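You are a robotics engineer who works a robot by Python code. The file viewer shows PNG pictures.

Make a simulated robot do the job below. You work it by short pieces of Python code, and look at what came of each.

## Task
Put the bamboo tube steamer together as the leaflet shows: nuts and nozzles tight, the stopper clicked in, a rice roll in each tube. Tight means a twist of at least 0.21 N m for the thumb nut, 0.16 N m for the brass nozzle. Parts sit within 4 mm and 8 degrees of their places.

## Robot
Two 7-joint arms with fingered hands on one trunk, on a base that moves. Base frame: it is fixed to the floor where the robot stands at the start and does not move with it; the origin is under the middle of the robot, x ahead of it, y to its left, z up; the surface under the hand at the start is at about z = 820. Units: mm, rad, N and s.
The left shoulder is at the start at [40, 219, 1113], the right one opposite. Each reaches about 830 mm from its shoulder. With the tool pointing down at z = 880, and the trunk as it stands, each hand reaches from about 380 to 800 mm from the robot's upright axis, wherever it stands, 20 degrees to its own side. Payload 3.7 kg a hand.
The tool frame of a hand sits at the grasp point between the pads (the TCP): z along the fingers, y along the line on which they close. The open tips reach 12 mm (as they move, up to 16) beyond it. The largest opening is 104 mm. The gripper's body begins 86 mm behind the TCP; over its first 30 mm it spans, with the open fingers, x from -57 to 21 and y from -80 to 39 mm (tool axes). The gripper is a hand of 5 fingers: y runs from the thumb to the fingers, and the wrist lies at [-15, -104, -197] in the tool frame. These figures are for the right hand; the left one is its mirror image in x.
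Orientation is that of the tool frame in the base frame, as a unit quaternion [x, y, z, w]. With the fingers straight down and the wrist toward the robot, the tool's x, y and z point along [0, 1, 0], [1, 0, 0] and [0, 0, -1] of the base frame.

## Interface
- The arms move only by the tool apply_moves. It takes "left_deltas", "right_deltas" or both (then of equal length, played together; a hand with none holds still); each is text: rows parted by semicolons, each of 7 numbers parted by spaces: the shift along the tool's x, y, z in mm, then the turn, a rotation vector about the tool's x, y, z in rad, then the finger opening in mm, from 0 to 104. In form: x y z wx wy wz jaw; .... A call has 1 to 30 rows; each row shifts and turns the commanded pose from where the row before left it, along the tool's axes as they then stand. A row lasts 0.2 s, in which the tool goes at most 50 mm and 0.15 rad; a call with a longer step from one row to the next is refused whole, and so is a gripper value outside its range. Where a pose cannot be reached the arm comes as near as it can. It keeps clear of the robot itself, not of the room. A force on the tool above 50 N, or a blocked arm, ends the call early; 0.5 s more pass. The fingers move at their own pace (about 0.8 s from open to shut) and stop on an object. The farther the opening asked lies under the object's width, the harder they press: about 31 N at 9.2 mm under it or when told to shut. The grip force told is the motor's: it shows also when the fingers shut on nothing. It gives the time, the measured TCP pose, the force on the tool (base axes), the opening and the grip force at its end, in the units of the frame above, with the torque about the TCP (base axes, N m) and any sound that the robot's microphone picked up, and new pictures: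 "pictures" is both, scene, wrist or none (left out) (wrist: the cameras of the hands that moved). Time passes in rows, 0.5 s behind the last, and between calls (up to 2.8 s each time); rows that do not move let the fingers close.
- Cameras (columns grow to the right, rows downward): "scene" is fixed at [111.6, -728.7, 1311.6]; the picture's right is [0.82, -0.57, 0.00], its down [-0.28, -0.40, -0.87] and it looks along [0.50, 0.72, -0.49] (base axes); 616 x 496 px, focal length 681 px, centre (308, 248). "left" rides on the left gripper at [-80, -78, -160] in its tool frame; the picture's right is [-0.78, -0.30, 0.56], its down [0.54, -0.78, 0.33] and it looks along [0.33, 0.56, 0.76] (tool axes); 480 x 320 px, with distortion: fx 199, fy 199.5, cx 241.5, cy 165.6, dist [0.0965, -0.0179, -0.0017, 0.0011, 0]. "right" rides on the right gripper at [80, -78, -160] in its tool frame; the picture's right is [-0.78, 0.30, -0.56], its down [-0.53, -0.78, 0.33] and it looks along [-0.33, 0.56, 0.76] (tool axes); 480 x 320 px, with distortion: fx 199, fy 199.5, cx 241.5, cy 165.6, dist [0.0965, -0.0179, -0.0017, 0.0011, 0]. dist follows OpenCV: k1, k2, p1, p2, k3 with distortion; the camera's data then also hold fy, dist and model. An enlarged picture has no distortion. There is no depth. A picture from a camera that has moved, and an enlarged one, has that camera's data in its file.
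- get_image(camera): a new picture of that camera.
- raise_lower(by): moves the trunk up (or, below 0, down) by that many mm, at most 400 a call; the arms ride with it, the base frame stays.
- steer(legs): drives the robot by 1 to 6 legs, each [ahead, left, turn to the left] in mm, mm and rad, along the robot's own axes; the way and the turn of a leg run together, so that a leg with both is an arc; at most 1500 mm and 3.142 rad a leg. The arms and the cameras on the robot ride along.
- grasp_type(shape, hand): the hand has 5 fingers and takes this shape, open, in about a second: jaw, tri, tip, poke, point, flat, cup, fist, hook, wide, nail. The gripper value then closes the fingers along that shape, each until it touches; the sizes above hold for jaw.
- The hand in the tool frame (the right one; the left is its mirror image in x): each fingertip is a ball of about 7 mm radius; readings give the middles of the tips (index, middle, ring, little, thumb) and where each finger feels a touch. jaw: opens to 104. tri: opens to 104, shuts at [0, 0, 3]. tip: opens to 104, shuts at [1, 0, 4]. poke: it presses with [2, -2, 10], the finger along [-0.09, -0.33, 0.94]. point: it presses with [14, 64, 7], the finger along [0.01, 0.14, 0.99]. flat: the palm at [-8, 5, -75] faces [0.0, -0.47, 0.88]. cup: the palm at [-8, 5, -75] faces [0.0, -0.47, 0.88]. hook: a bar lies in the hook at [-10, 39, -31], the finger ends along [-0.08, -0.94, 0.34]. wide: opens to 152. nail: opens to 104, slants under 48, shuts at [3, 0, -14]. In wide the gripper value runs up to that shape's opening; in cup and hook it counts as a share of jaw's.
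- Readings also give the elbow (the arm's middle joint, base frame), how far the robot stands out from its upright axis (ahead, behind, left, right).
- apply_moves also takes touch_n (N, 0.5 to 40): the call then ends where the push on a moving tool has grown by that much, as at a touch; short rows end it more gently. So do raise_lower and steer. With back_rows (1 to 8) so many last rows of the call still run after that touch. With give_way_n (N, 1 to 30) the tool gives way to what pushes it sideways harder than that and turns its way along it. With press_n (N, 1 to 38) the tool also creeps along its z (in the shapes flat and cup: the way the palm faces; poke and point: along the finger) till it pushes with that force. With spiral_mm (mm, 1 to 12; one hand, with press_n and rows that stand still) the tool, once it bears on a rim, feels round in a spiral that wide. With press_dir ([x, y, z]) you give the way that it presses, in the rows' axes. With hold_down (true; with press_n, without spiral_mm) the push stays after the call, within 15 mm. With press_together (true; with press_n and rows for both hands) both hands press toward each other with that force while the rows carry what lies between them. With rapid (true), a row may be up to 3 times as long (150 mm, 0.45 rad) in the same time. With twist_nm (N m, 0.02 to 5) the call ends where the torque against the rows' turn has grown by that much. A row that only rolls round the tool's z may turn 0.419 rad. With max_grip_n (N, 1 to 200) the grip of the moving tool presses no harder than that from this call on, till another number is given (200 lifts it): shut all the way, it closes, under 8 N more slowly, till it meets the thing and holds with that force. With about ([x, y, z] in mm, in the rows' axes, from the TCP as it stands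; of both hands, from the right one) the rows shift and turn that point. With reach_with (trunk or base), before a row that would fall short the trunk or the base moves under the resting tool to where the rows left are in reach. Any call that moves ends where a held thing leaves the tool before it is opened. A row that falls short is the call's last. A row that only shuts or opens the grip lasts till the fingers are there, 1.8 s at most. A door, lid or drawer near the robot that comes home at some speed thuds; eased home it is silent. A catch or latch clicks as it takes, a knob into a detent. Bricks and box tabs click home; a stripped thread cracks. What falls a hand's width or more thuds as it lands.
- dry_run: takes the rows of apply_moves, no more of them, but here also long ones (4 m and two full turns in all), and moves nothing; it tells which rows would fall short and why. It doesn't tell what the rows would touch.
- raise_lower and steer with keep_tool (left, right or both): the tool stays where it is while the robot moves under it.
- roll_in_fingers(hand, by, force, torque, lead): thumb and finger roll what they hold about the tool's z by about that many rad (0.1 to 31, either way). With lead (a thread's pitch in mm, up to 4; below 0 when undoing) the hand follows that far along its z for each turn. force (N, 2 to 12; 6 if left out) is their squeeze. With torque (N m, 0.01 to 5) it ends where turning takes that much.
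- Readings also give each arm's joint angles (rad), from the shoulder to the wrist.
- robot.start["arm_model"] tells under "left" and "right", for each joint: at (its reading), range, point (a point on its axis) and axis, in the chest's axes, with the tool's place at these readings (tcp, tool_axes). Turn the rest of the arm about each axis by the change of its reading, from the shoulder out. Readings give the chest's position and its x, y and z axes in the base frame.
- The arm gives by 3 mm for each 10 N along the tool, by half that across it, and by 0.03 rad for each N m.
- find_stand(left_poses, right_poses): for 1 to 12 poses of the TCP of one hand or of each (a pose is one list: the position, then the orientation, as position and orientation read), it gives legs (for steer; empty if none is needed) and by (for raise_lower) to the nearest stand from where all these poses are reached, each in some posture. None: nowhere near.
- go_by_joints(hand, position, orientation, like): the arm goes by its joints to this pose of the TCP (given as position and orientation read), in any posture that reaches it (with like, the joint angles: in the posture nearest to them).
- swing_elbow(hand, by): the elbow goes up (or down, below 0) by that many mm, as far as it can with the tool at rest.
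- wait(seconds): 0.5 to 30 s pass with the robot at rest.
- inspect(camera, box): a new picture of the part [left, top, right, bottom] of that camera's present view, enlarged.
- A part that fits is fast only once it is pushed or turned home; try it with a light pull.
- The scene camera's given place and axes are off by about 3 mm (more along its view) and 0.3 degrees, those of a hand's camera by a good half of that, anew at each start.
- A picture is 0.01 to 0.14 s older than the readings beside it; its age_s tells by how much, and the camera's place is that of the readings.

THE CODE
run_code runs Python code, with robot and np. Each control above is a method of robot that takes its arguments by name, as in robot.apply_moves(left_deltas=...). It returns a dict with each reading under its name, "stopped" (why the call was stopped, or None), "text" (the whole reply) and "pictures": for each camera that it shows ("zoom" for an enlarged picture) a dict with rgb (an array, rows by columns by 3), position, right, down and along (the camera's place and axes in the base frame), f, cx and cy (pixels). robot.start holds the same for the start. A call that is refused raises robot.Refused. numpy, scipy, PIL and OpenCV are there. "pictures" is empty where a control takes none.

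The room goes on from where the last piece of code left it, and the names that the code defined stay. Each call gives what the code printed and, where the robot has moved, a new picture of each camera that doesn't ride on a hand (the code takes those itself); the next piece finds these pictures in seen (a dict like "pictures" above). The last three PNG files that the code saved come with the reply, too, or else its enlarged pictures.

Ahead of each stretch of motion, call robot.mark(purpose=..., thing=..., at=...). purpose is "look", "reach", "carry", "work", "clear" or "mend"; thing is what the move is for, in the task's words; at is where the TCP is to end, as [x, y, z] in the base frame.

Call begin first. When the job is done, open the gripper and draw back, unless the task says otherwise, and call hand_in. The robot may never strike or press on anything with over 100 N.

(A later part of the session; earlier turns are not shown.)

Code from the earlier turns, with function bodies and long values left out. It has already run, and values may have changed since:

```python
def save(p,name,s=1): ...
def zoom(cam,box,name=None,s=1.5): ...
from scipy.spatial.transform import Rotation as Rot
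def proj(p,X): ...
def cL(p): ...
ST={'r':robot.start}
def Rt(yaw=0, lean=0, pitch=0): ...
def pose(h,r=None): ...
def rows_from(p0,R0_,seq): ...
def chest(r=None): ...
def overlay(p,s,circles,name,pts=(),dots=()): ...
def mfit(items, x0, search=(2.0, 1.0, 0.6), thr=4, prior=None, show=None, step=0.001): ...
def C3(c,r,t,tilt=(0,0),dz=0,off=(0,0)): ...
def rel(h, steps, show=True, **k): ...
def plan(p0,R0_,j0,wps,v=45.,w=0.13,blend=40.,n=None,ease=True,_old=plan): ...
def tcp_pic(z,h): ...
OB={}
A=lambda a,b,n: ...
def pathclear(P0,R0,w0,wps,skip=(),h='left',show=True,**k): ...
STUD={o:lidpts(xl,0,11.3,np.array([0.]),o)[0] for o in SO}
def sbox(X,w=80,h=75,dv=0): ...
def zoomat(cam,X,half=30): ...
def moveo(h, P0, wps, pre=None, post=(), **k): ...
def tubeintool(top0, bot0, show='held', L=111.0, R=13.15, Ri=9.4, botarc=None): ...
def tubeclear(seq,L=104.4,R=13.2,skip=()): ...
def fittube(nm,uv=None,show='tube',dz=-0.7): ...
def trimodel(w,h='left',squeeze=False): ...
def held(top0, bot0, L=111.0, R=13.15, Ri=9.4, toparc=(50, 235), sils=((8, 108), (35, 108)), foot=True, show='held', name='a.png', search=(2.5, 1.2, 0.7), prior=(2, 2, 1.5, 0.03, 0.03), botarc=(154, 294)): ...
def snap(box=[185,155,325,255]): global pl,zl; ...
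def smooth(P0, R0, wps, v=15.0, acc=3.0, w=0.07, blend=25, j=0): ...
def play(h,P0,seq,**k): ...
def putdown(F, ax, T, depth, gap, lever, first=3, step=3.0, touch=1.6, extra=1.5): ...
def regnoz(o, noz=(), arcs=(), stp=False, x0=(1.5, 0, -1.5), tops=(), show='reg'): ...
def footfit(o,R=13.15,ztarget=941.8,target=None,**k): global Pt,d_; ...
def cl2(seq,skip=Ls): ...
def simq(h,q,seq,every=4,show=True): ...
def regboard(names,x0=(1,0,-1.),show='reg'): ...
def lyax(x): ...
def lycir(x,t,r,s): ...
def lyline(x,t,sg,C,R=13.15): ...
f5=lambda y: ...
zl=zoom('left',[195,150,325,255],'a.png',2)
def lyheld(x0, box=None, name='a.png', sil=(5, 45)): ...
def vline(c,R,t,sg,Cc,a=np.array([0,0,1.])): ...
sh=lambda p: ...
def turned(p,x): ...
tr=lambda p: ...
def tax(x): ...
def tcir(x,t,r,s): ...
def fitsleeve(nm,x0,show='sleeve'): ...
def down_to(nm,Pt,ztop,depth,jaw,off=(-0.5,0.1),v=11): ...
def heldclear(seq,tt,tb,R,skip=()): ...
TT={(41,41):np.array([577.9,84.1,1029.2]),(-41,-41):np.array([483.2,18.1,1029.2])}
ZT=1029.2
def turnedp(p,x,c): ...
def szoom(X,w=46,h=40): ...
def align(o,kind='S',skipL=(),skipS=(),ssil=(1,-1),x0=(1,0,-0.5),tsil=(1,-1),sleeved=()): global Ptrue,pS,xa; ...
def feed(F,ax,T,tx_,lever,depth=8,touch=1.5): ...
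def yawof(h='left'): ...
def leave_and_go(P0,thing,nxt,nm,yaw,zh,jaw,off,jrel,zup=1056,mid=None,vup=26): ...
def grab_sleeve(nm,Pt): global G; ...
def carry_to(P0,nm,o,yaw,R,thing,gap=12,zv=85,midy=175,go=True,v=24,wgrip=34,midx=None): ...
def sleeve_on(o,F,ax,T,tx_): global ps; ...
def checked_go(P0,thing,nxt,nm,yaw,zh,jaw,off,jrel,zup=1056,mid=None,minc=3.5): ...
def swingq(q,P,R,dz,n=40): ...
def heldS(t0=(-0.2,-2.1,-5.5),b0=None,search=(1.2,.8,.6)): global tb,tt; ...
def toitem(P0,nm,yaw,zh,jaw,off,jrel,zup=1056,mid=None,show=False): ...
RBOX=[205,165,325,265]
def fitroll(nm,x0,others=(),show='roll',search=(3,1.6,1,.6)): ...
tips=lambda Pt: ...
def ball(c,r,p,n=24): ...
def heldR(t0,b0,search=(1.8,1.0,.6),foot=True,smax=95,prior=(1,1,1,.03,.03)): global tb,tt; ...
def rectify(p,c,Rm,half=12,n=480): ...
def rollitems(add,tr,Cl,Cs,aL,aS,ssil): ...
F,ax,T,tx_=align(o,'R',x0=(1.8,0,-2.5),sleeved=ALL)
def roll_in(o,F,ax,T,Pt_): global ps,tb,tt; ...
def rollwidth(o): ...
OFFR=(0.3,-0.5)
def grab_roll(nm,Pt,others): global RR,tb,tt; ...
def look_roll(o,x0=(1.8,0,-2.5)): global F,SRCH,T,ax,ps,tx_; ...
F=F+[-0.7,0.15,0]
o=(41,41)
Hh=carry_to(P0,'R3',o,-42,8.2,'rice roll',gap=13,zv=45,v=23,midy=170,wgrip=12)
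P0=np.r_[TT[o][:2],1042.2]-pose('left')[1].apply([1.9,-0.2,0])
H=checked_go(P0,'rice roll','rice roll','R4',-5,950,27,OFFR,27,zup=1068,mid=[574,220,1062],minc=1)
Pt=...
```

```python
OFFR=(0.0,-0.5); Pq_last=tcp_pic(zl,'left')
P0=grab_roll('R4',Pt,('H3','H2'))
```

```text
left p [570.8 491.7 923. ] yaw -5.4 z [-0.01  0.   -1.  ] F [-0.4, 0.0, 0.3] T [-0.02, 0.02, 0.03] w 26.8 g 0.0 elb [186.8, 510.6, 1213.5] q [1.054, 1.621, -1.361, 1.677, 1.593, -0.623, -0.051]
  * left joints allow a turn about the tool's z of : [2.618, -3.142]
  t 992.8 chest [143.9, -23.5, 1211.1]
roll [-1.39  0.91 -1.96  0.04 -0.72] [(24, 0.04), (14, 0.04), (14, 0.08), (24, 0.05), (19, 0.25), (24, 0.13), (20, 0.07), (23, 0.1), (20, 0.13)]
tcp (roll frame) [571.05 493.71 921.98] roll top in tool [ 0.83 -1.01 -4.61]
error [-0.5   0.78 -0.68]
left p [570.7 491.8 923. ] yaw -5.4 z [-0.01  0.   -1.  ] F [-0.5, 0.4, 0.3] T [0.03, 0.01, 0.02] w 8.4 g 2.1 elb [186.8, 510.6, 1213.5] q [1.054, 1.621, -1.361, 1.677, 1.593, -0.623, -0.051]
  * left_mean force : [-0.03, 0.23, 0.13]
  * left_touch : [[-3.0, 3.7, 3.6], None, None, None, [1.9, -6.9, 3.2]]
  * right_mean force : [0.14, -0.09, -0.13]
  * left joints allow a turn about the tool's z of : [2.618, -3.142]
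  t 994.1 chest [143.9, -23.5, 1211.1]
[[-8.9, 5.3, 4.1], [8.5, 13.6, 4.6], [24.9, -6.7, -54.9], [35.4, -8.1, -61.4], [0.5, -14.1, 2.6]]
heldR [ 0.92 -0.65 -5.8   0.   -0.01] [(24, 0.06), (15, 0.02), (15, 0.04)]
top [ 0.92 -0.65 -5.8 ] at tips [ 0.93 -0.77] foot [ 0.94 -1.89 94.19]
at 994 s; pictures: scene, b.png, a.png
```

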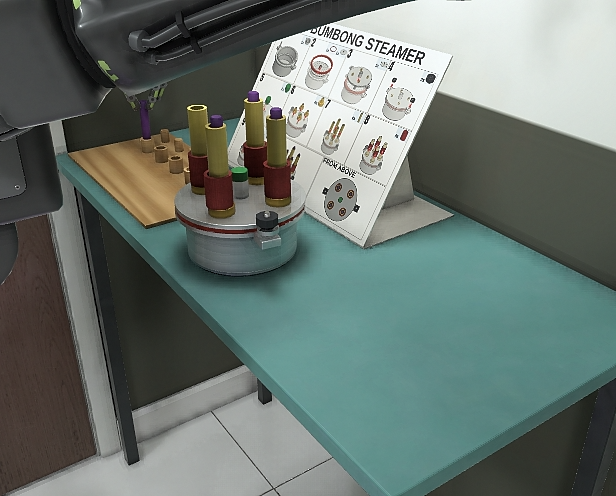

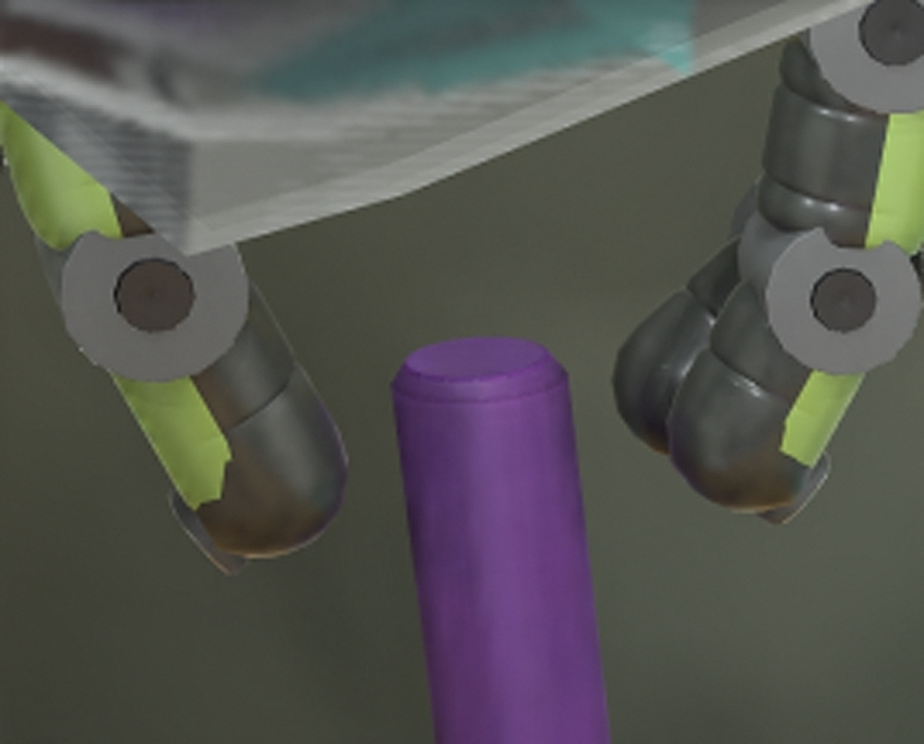

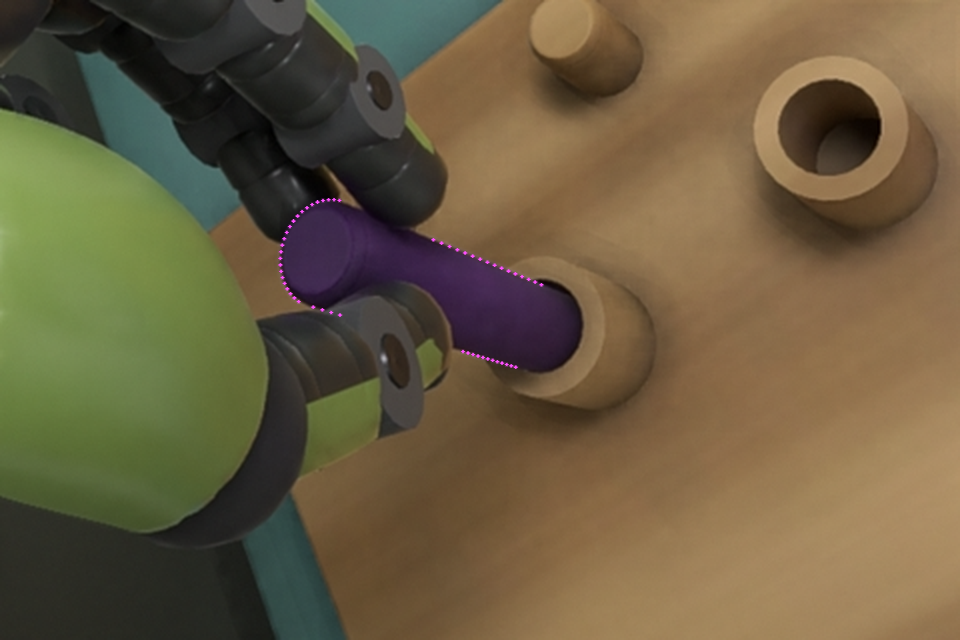

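```python
o=(-41,41); robot.mark(purpose='carry',thing='rice roll',at=[497,99,1138])
Rm=pose('left')[1]
r=play('left',P0,smooth(P0,Rm,[(P0+[0,0,18],Rm,0)],v=8,acc=2.5,j=0)); print(r.get('left_touch')); P0=P0+[0,0,18]
RR=7.65; snap(RBOX); heldR(np.array([1.4,-0.6,-5.2]),np.array([1.5,-1,94.8]),foot=False,smax=78,search=(2.5,1.2,.6),prior=(1,1,.3,.03,.03))
carry_to(P0,'R4',o,-42,8.2,'rice roll',gap=13,zv=50,v=24,midy=180,wgrip=12,go=False)
```

```text
left p [570.2 491.1 942.5] yaw -5.4 z [-0.01  0.   -1.  ] F [-0.8, -0.5, 0.1] T [0.0, -0.01, 0.02] w 8.6 g 3.1 elb [180.9, 509.6, 1214.7] q [1.073, 1.637, -1.328, 1.695, 1.599, -0.674, -0.049]
  * left_touch : [[-3.1, 3.9, 3.7], [6.7, 8.3, 3.4], None, None, [2.8, -6.2, 3.3]]
  * left joints allow a turn about the tool's z of : [2.618, -3.142]
  t 995.6 chest [143.9, -23.5, 1211.1]
tips [-8.3, 5.6, 3.9] [8.8, 13.0, 4.2] [-0.3, -13.2, 2.9]
[[-3.1, 3.9, 3.7], [6.7, 8.3, 3.4], None, None, [2.8, -6.2, 3.3]]
heldR [ 2.26 -0.12 -5.22 -0.04 -0.04] [(22, 0.09), (15, 0.03), (14, 0.03)]
top [ 2.26 -0.12 -5.22] at tips [ 1.9  -0.44] foot [-1.79 -3.69 94.64]
28 rows; hand ('wall', 'wrist', 31.5) held ('B-4141', 'held', 12.7)
every row is in reach
NOT MOVED
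   0 [571. 494. 942.] e0.1 elb [ 186.  511. 1216.] [ 1.07  1.63 -1.33  1.67  1.62 -0.67 -0.08]
   3 [571. 492. 966.] e0.2 elb [ 181.  511. 1219.] [ 1.1   1.65 -1.29  1.69  1.63 -0.74 -0.07]
   6 [ 565.  460. 1006.] e0.0 elb [ 173.  511. 1224.] [ 1.16  1.67 -1.22  1.8   1.62 -0.86 -0.03]
   9 [ 554.  399. 1037.] e0.0 elb [ 174.  511. 1224.] [ 1.2   1.67 -1.15  1.97  1.6  -0.96  0.03]
   12 [ 544.  338. 1067.] e0.0 elb [ 189.  511. 1220.] [ 1.26  1.62 -1.08  2.1   1.61 -1.08  0.11]
   15 [ 533.  277. 1098.] e0.0 elb [ 223.  509. 1213.] [ 1.33  1.5  -1.01  2.19  1.62 -1.21  0.2 ]
   18 [ 522.  215. 1128.] e0.0 elb [ 275.  497. 1210.] [ 1.42  1.33 -0.95  2.24  1.65 -1.34  0.31]
   21 [ 511.  152. 1145.] e0.0 elb [ 335.  473. 1213.] [ 1.51  1.13 -0.95  2.28  1.63 -1.43  0.47]
   24 [ 503.  109. 1144.] e0.2 elb [ 373.  448. 1217.] [ 1.54  0.99 -0.99  2.31  1.57 -1.46  0.62]
   27 [ 501.   98. 1137.] e0.0 elb [ 381.  442. 1215.] [ 1.54  0.95 -1.01  2.33  1.53 -1.45  0.65]
at 996 s; pictures: scene, a.png
```

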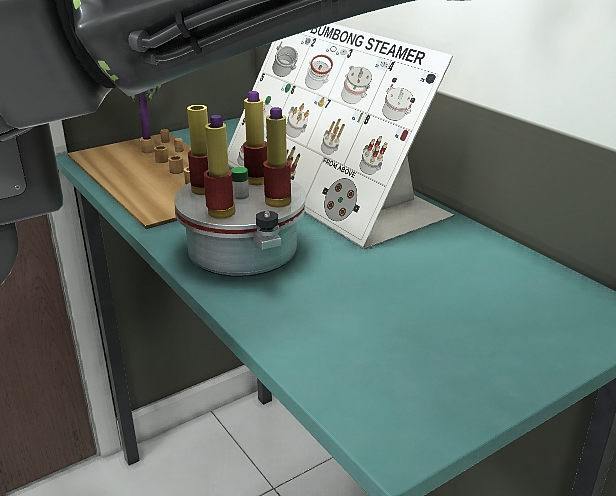

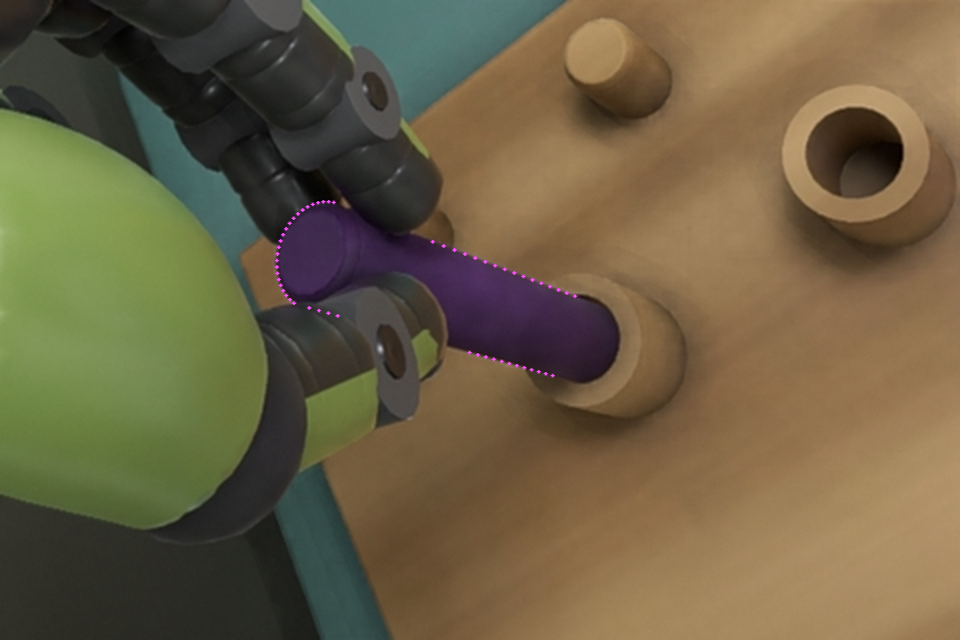

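```python
tb=np.array([0.5,-2.0,94.8])
Hh=carry_to(P0,'R4',o,-42,8.2,'rice roll',gap=13,zv=68,v=24,midy=180,wgrip=12)
if Hh is not None: look_roll(o,x0=(1.0,-0.4,-1.8))
```

```text
28 rows; hand ('wall', 'wrist', 31.5) held ('B-4141', 'held', 12.7)
every row is in reach
left p [ 498.6   94.7 1137.4] yaw -41.6 z [-0.    0.01 -1.  ] F [-0.8, -0.1, -0.4] T [0.0, -0.01, 0.0] w 8.5 g 1.8 elb [383.4, 440.7, 1221.4] q [1.546, 0.941, -1.033, 2.342, 1.517, -1.454, 0.684]
  * left_touch : [[-2.6, 3.6, 4.1], [6.7, 7.9, 4.5], None, None, [2.0, -5.9, 3.1]]
  * left joints allow a turn about the tool's z of : [3.665, -2.967]
  t 1002.2 chest [144.2, -24.6, 1216.1]
tips [-8.3, 5.6, 3.9] [8.8, 13.0, 4.2] [0.2, -11.7, 3.2]
[[-2.6, 3.6, 4.1], [6.7, 7.9, 4.5], None, None, [2.0, -5.9, 3.1]]
heldR [ 2.19 -0.06 -5.3  -0.05 -0.02] [(21, 0.09), (16, 0.11), (13, 0.22), (20, 0.08)]
top [ 2.19 -0.06 -5.3 ] at tips [ 1.77 -0.28] foot [-2.43 -2.42 94.57]
cam [ 1.2 -0.6 -0.5  0.8 -4.   0.7] tcp [ 501.4   93.3 1135.4]
foot [ 497.96   93.64 1040.37] axis x100 [ -5.8  -1.3 -99.8] tube top [ 497.18   98.65 1029.2 ] tube axis x100 [   0.3    0.4 -100. ] corr [-0.79  5.01] gap 11.2
{(-41, 41): [497.2, 98.7], (-41, -41): [483.1, 17.8], (41, 41): [578.1, 84.5], (41, -41): [564.3, 3.8]}
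in tool [ 2.8  0.6 -4.8] [-2.2 -2.3 95. ]
at 1002 s; pictures: scene, c.png, a.png, b.png
```

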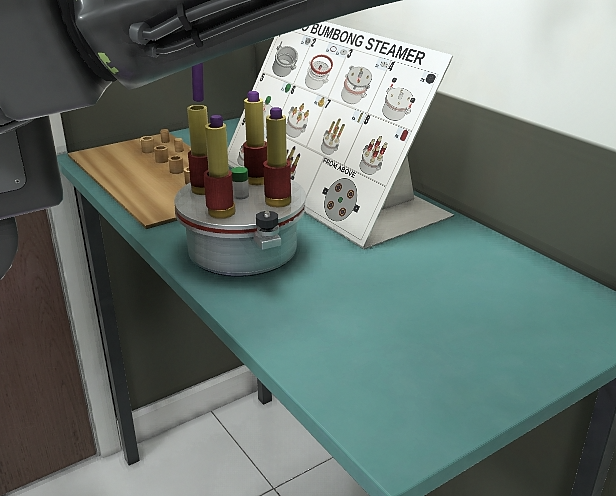

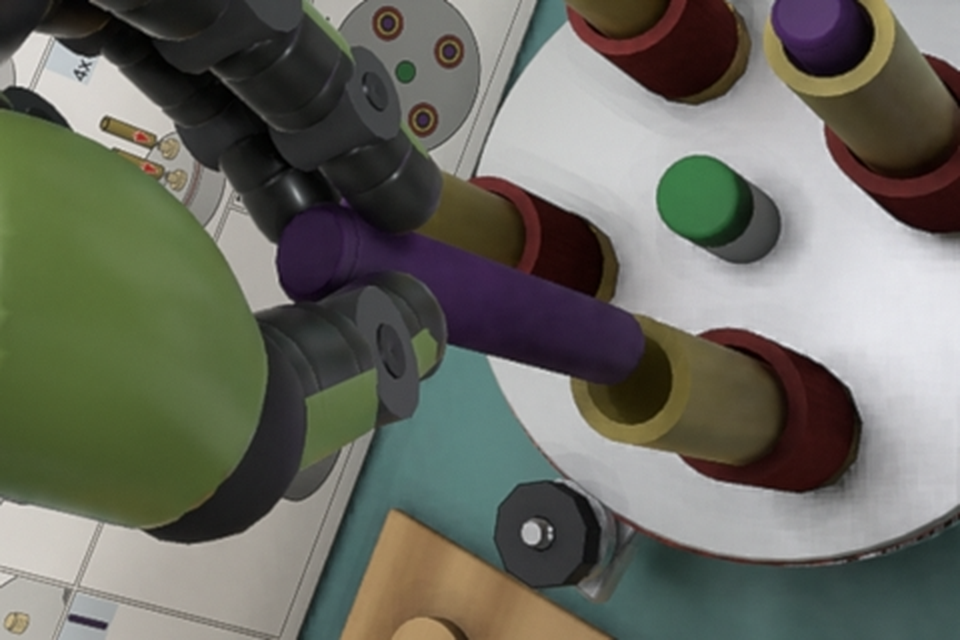

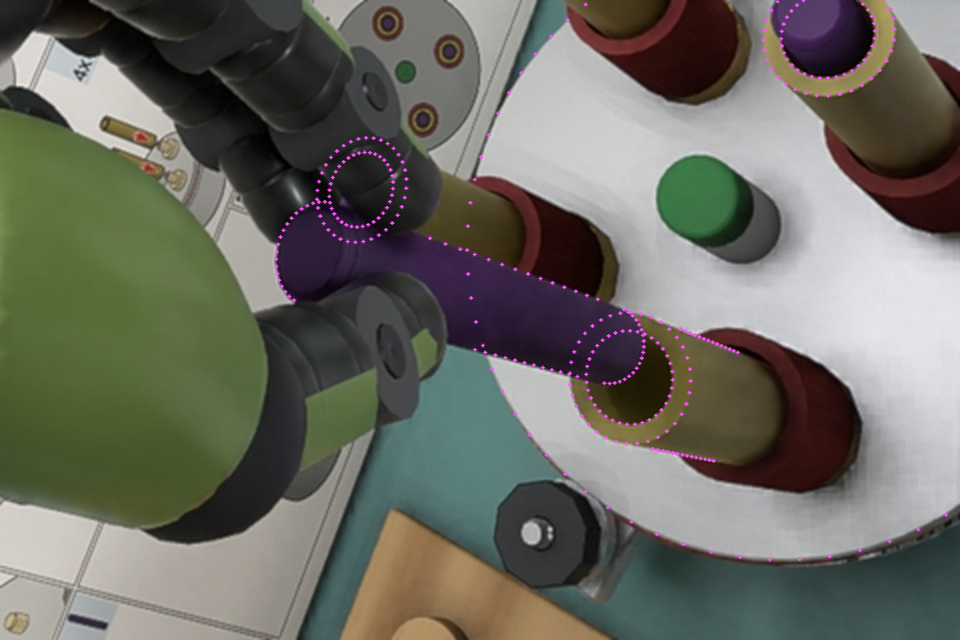

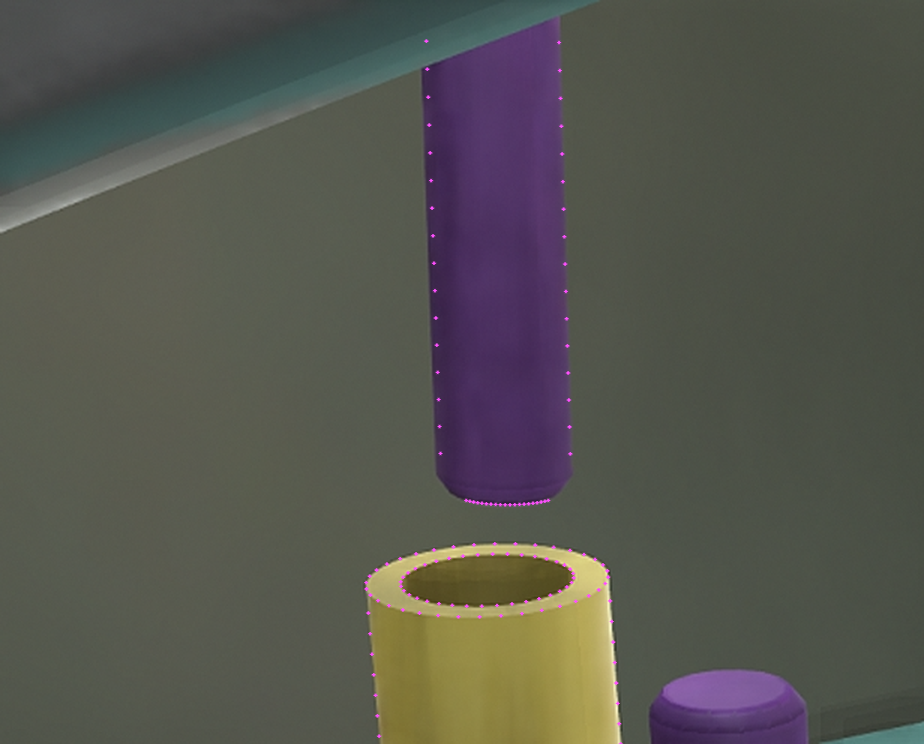

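```python
Rm=pose('left')[1]; tt=Rm.inv().apply(xa[6:9]-Ptrue); tb=Rm.inv().apply(F-Ptrue); lever=tb[2]
th=(ax+np.array([0,0,-1.])); th/=np.linalg.norm(th)
cp,cr=chest(); Pn=pose('left')[0]; Rn=Rot.from_rotvec(np.cross(ax,th))*Rm
print(simq('left',np.array(ST['r']['left_joint angles']),plan(Pn,Rm,0,[(Pn+[-6.5,4,-94],Rn,0)],v=10),show=False)[-1].round(3))
robot.mark(purpose='carry',thing='rice roll',at=[round(T[0]),round(T[1]),1042])
heldR(tt,tb,foot=False,smax=75,search=(1.2,.8,.6),prior=(1,1,.05,.03,.03)); t0=tt.copy()
r=feed(F+[-0.4,0,0],ax,T,th,lever,depth=9)
snap(RBOX); heldR(tt,tb,foot=False,smax=75,search=(1.8,1,.6),prior=(1,1,.05,.03,.03)); mv=np.abs(tt-t0).max(); print('top moved in grip',mv.round(2))
ps=szoom(T+[0,0,10],50,50); save(ps,'c.png',1.5)
if not r['stopped'] and mv<1.2:
    rest=T[2]-9+lever-(ZT+11+2.2); sl=th/-th[2]; tail=[4,3,2,1.5,1.5]; n=int(np.ceil((rest-sum(tail))/5)); z0=pose('left')[0][2]
    r=rel('left',[(sl*(rest-sum(tail))/n,)]*n+[(sl*d,) for d in tail],touch_n=1.6); print('down',z0-pose('left')[0][2],r.get('left_touch'))
    snap(RBOX); save(zl,'a.png',2); ps=szoom(T+[0,0,10],50,50); save(ps,'b.png',1.5)
```

```text
[ 1.3   1.04 -1.17  2.48  1.18 -1.28  0.7 ]
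heldR [ 2.79  0.48 -4.8  -0.09 -0.06] [(22, 0.12), (16, 0.03), (12, 0.01)]
top [ 2.79  0.48 -4.8 ] at tips [ 2.04 -0.05] foot [-5.97 -5.68 94.62]
left p [ 496.5   98.4 1116. ] yaw -41.7 z [ 0.03  0.01 -1.  ] F [0.4, 0.0, -0.6] T [0.0, 0.03, 0.01] w 8.5 g 2.6 elb [373.4, 449.9, 1214.9] q [1.494, 0.979, -1.051, 2.41, 1.438, -1.415, 0.696]
  * left_touch : [[-2.3, 4.1, 4.7], [6.9, 7.5, 3.8], None, None, [2.0, -5.5, 3.0]]
  * left joints allow a turn about the tool's z of : [3.665, -2.967]
  t 1004.4 chest [144.1, -24.6, 1216.1]
down 21.4 [[-2.3, 4.1, 4.7], [6.9, 7.5, 3.8], None, None, [2.0, -5.5, 3.0]]
heldR [ 2.88  0.65 -4.8  -0.1  -0.07] [(24, 0.1), (15, 0.03), (12, 0.03)]
top [ 2.88  0.65 -4.8 ] at tips [2.05 0.02] foot [-6.85 -6.68 94.45]
top moved in grip 0.17
left p [ 495.1   98.4 1043.1] yaw -41.7 z [ 0.03  0.01 -1.  ] F [1.0, -0.2, -0.9] T [0.0, -0.02, -0.03] w 8.5 g 2.3 elb [357.5, 456.2, 1181.2] q [1.335, 1.033, -1.185, 2.475, 1.194, -1.283, 0.709]
  * left_touch : [[-3.1, 3.7, 3.9], [7.8, 8.3, 3.7], None, None, [2.1, -6.1, 2.7]]
  * left joints allow a turn about the tool's z of : [3.84, -0.175]
  t 1008.3 chest [144.2, -24.1, 1213.3]
down 72.90000000000009 [[-3.1, 3.7, 3.9], [7.8, 8.3, 3.7], None, None, [2.1, -6.1, 2.7]]
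at 1008 s; pictures: scene, c.png, a.png, b.png
```

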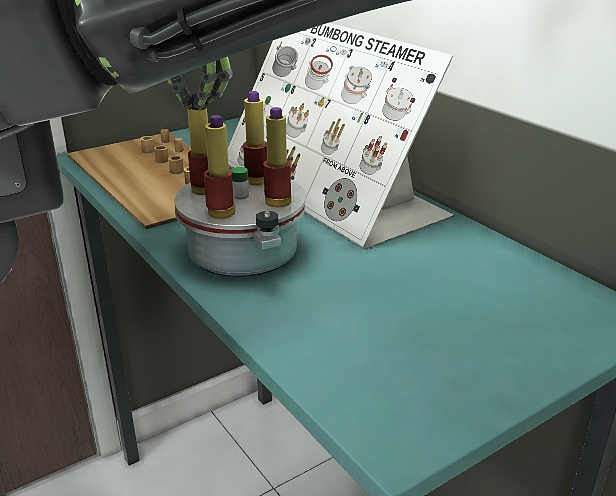

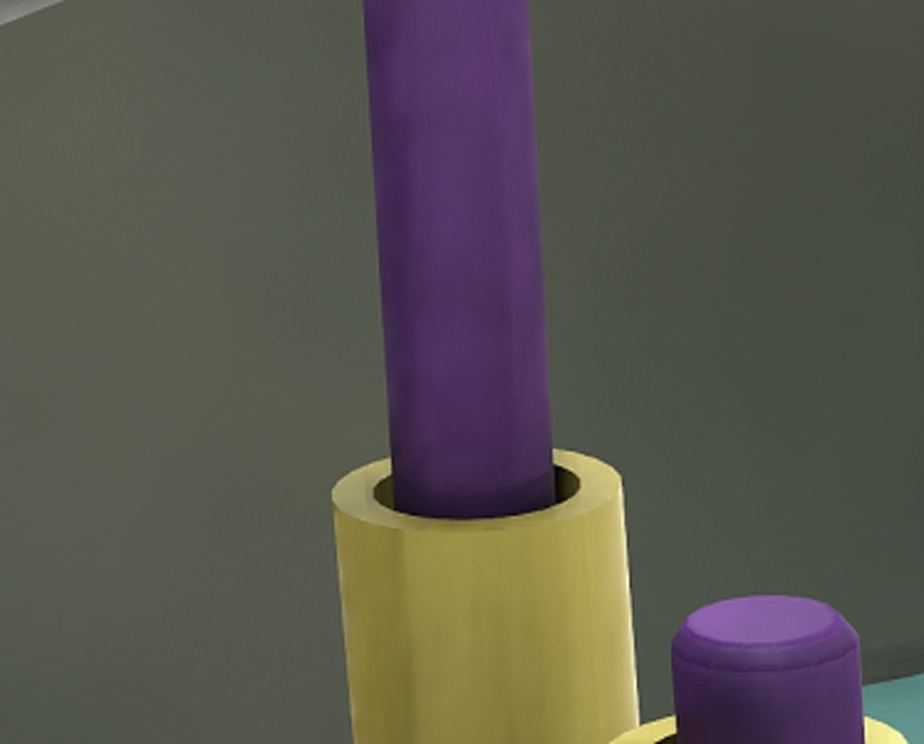

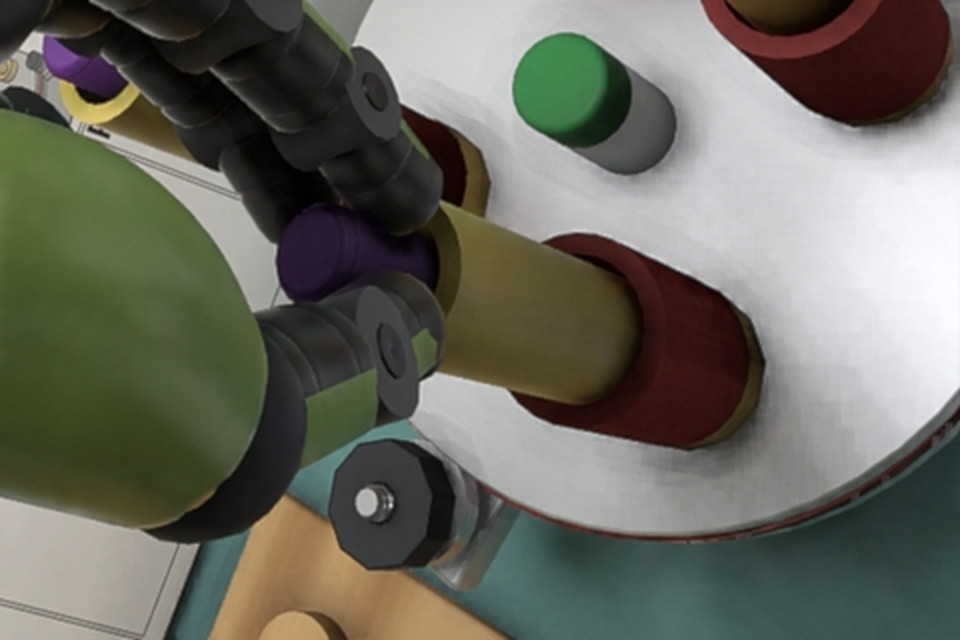

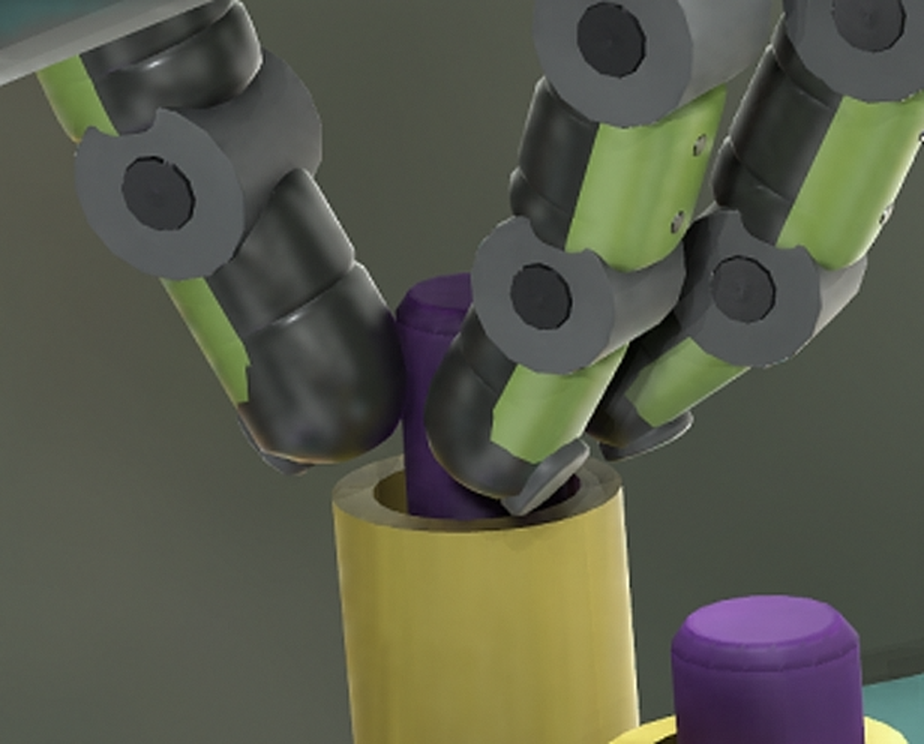

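```python
OB.pop('R4'); OB['Q-4141']=[*TT[o][:2],8.5,1042]
Rm=pose('left')[1]; P0=np.r_[TT[o][:2],1042.0]-Rm.apply([2.0,0,0]); Pe=np.array([540,260,1130.])
wps=[(P0+[0,0,42],Rm,30),(Pe,Rt(-45),90)]
seq,m=pathclear(P0,Rm,27,wps,v=30,blend=15,show=False); print(m,robot.dry_run(left_deltas=rows_from(P0,Rm,seq))['text'].split('\n')[0])
robot.mark(purpose='clear',thing='rice roll',at=Pe.tolist())
r=moveo('left',P0,wps,pre=27,v=30,blend=15)
zs=zoom('scene',sbox([531,50,935],170,200),'b.png',1.7)
r=robot.get_image(camera='left'); pL=cL(r['pictures']['left']); u_,v_=proj(pL,[531,50,950])[0]; print(u_,v_)
u0=int(np.clip(u_-90,0,300)); v0=int(np.clip(v_-60,0,200)); zoom('left',[u0,v0,u0+180,v0+120],'a.png',2)
zoom('right',[0,125,150,265],'c.png',2);
```

```text
8.5 every row is in reach
left p [ 538.8  260.5 1131.5] yaw -44.8 z [ 0.  0. -1.] F [0.3, -0.8, -0.1] T [-0.02, 0.01, -0.03] w 88.8 g 0.0 elb [255.3, 501.8, 1211.0] q [1.391, 1.391, -0.951, 2.07, 1.805, -1.326, -0.07]
  * left joints allow a turn about the tool's z of : [2.967, -3.142]
  t 1012.0 chest [143.6, -23.0, 1213.0]
344.049156480902 110.16644335409786
at 1012 s; pictures: scene, b.png, a.png, c.png
```

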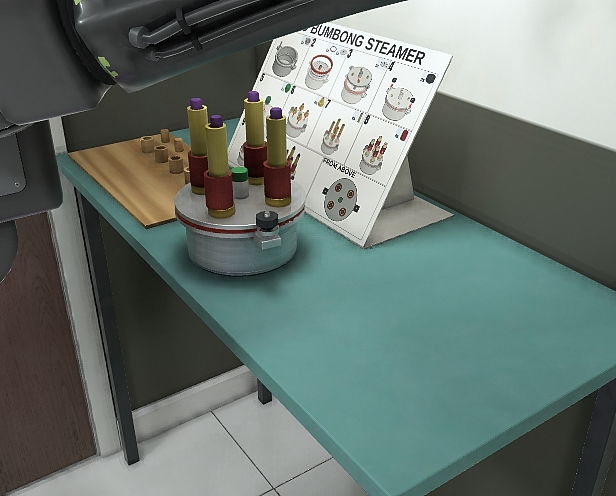

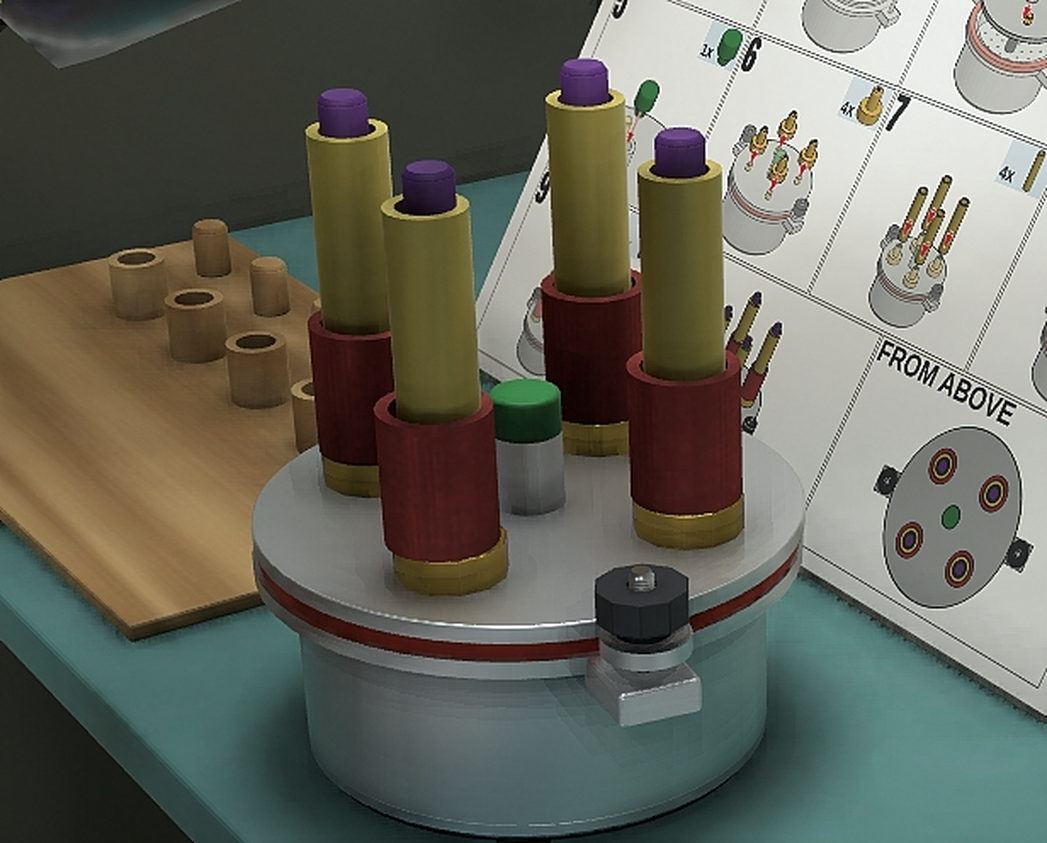

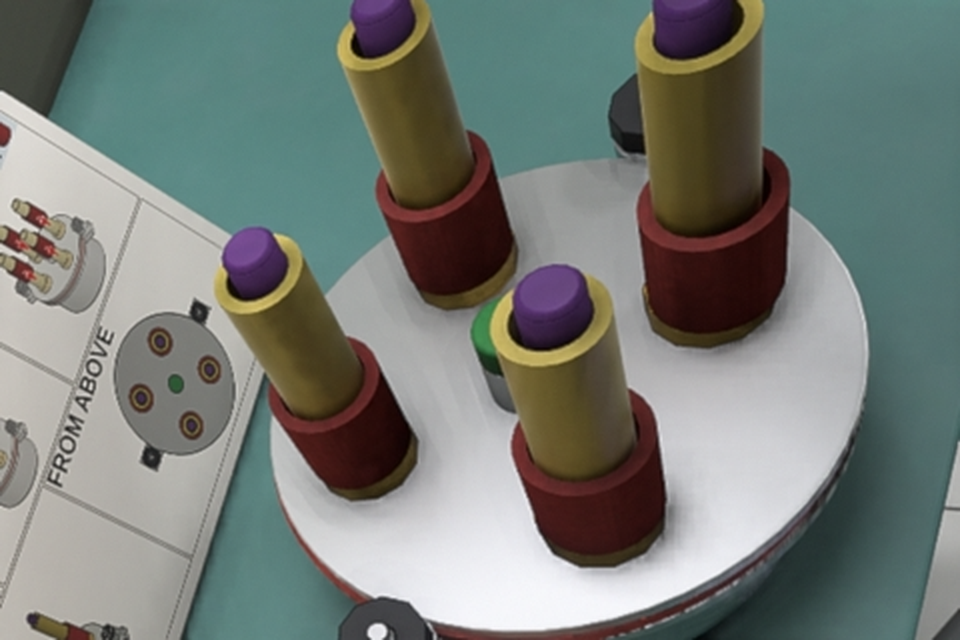

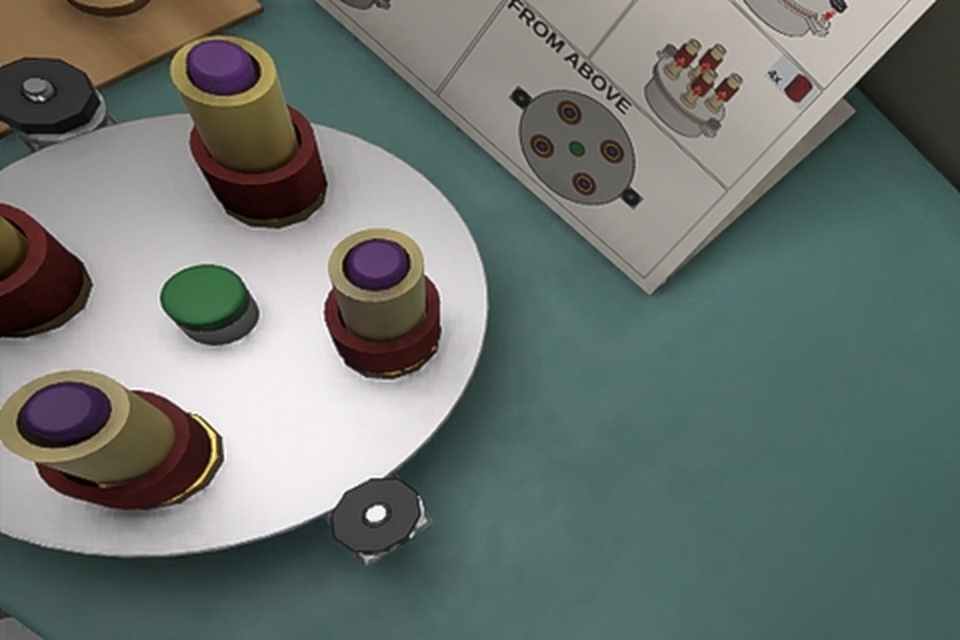

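```python
c0=pL['position'].copy(); Cs=ps['position']; ks=list(STUD); it=[]; X0=[1.5,-0.5,-2,0,0,0]; pri=[3,3,3,6,6,6]
tr=lambda p:(lambda x:turnedp(p,x,c0))
for i,k in enumerate(ks):
    b=6+9*i; S0=STUD[k][:2]; X0+=[*TT[k][:2],ZT,*(TT[k][:2]+(TT[k][:2]-S0)*0.8),964.4,*TT[k][:2],1041.3]; pri+=[2]*9
    pa,pb=zoomat('left',TT[k]+[0,0,4],18),zoomat('left',np.r_[S0,945],24); sa,sb=szoom(TT[k]+[0,0,5],36,32),szoom(np.r_[S0,945],44,56)
    aL=np.degrees(np.arctan2(*(c0[:2]-S0)[[1,0]])); aS=np.degrees(np.arctan2(*(Cs[:2]-S0)[[1,0]]))
    for p,q,a in((tr(pa),tr(pb),aL),(sa,sb,aS)):
        it+=[(p,lambda x,t,b=b:C3(x[b:b+3],13.15,t),A(a-120,a+120,30)),(p,lambda x,t,b=b:C3(x[b:b+3],9.4,t),A(a-70,a+70,16)),
             (q,lambda x,t,b=b:C3(x[b+3:b+6],18.25,t),A(a-115,a+115,30)),(q,lambda x,t,b=b:C3(x[b+3:b+6],14.25,t),A(a-90,a+90,20)),
             (p,lambda x,t,b=b:C3(x[b+6:b+9],6.3,t),A(a+110,a+250,16)),(q,lambda x,t,S0=S0:C3(np.r_[S0,906.8],18,t),A(a-70,a+70,20))]
        for sg in(1,-1): it.append((p,lambda x,t,b=b,sg=sg,Cc=(Cs if p is sa else c0):vline(x[b+6:b+9],7.95,t,sg,Cc),np.linspace(-7,-2.5,6)))
x=mfit(it,X0,search=(2.5,1.6,1,.6),prior=pri)
print('cam',x[:6].round(1))
for i,k in enumerate(ks):
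    b=6+9*i; S0=STUD[k][:2]; f=lambda j:'%.1f mm off, top z %.1f'%(np.linalg.norm(x[b+j:b+j+2]-S0),x[b+j+2])
    print(k,'| tube',f(0),'| sleeve',f(3),'| roll',f(6))
zs=szoom([531,50,975],130,150); overlay(zs,1.7,[],'b.png',dots=[g(x,t) for p,g,t in it if not callable(p)])
r=robot.get_image(camera='left'); save(r['pictures']['left'],'a.png',2)
print(ST['r']['right_position'],ST['r']['right_gripper_width'],ST['r']['left_gripper_width'])
```

```text
cam [ 1.1  1.1 -0.9  0.6 -4.5  0.6]
(-41, 41) | tube 0.8 mm off, top z 1029.1 | sleeve 0.5 mm off, top z 964.1 | roll 1.6 mm off, top z 1041.2
(-41, -41) | tube 0.8 mm off, top z 1029.2 | sleeve 2.4 mm off, top z 964.1 | roll 0.8 mm off, top z 1041.2
(41, 41) | tube 0.7 mm off, top z 1029.2 | sleeve 0.5 mm off, top z 964.2 | roll 0.9 mm off, top z 1040.9
(41, -41) | tube 0.6 mm off, top z 1029.1 | sleeve 1.0 mm off, top z 964.1 | roll 0.5 mm off, top z 1040.9
[600.4, -149.6, 1268.1] 34.3 88.8
at 1012 s; pictures: b.png, a.png
```

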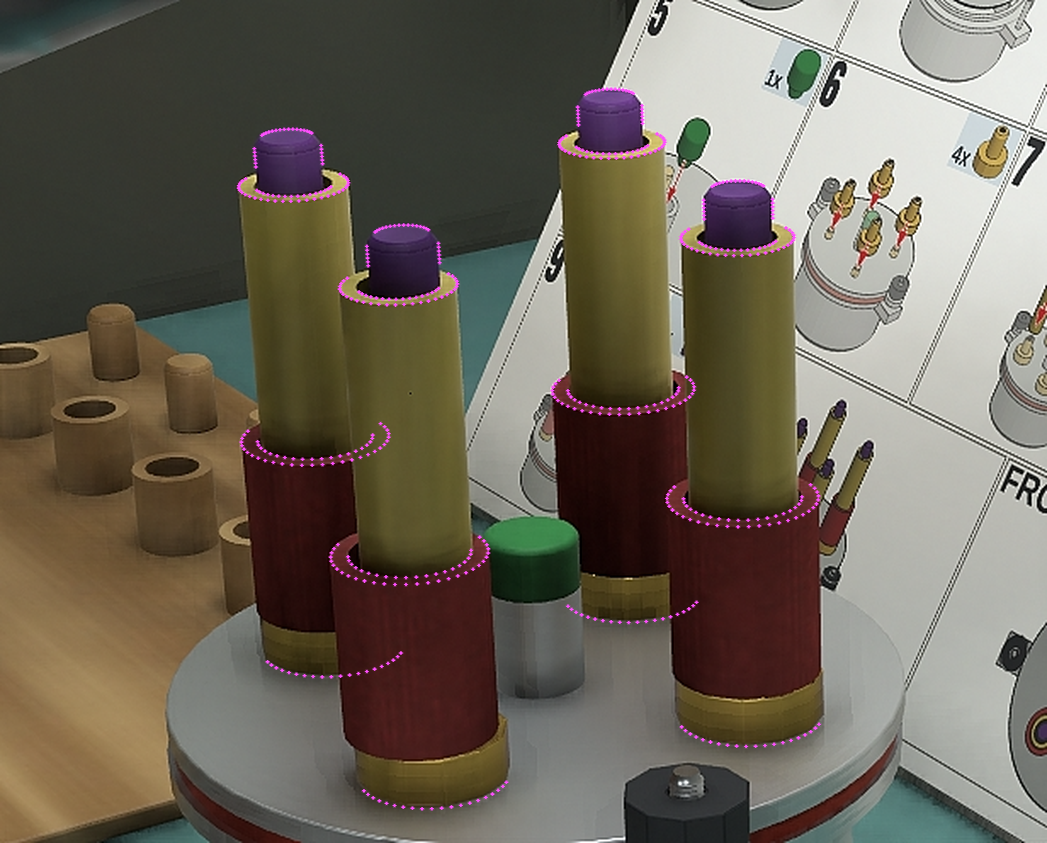

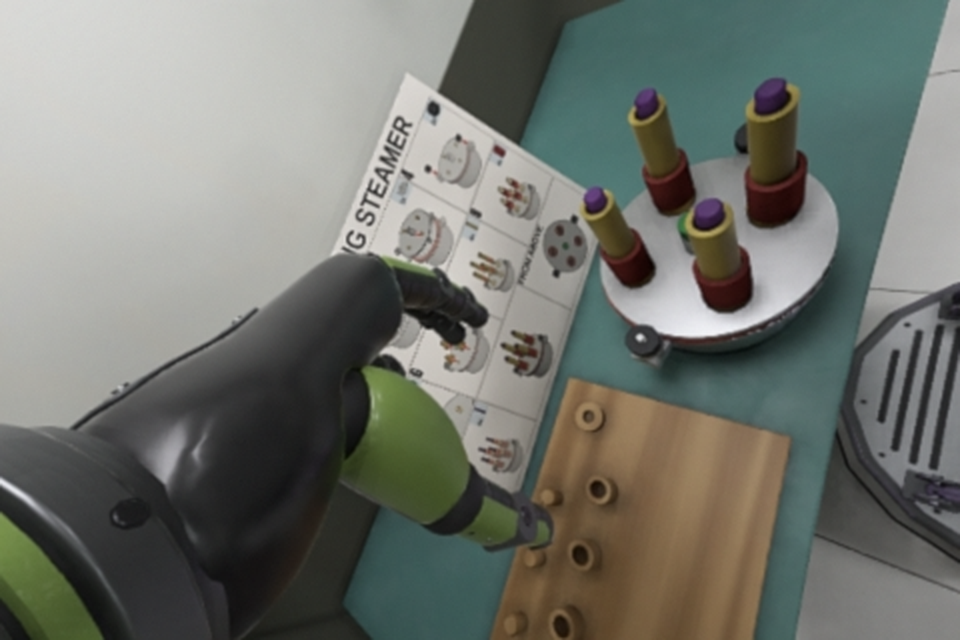

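Request:
hand_in()

```text
Handed in.
```

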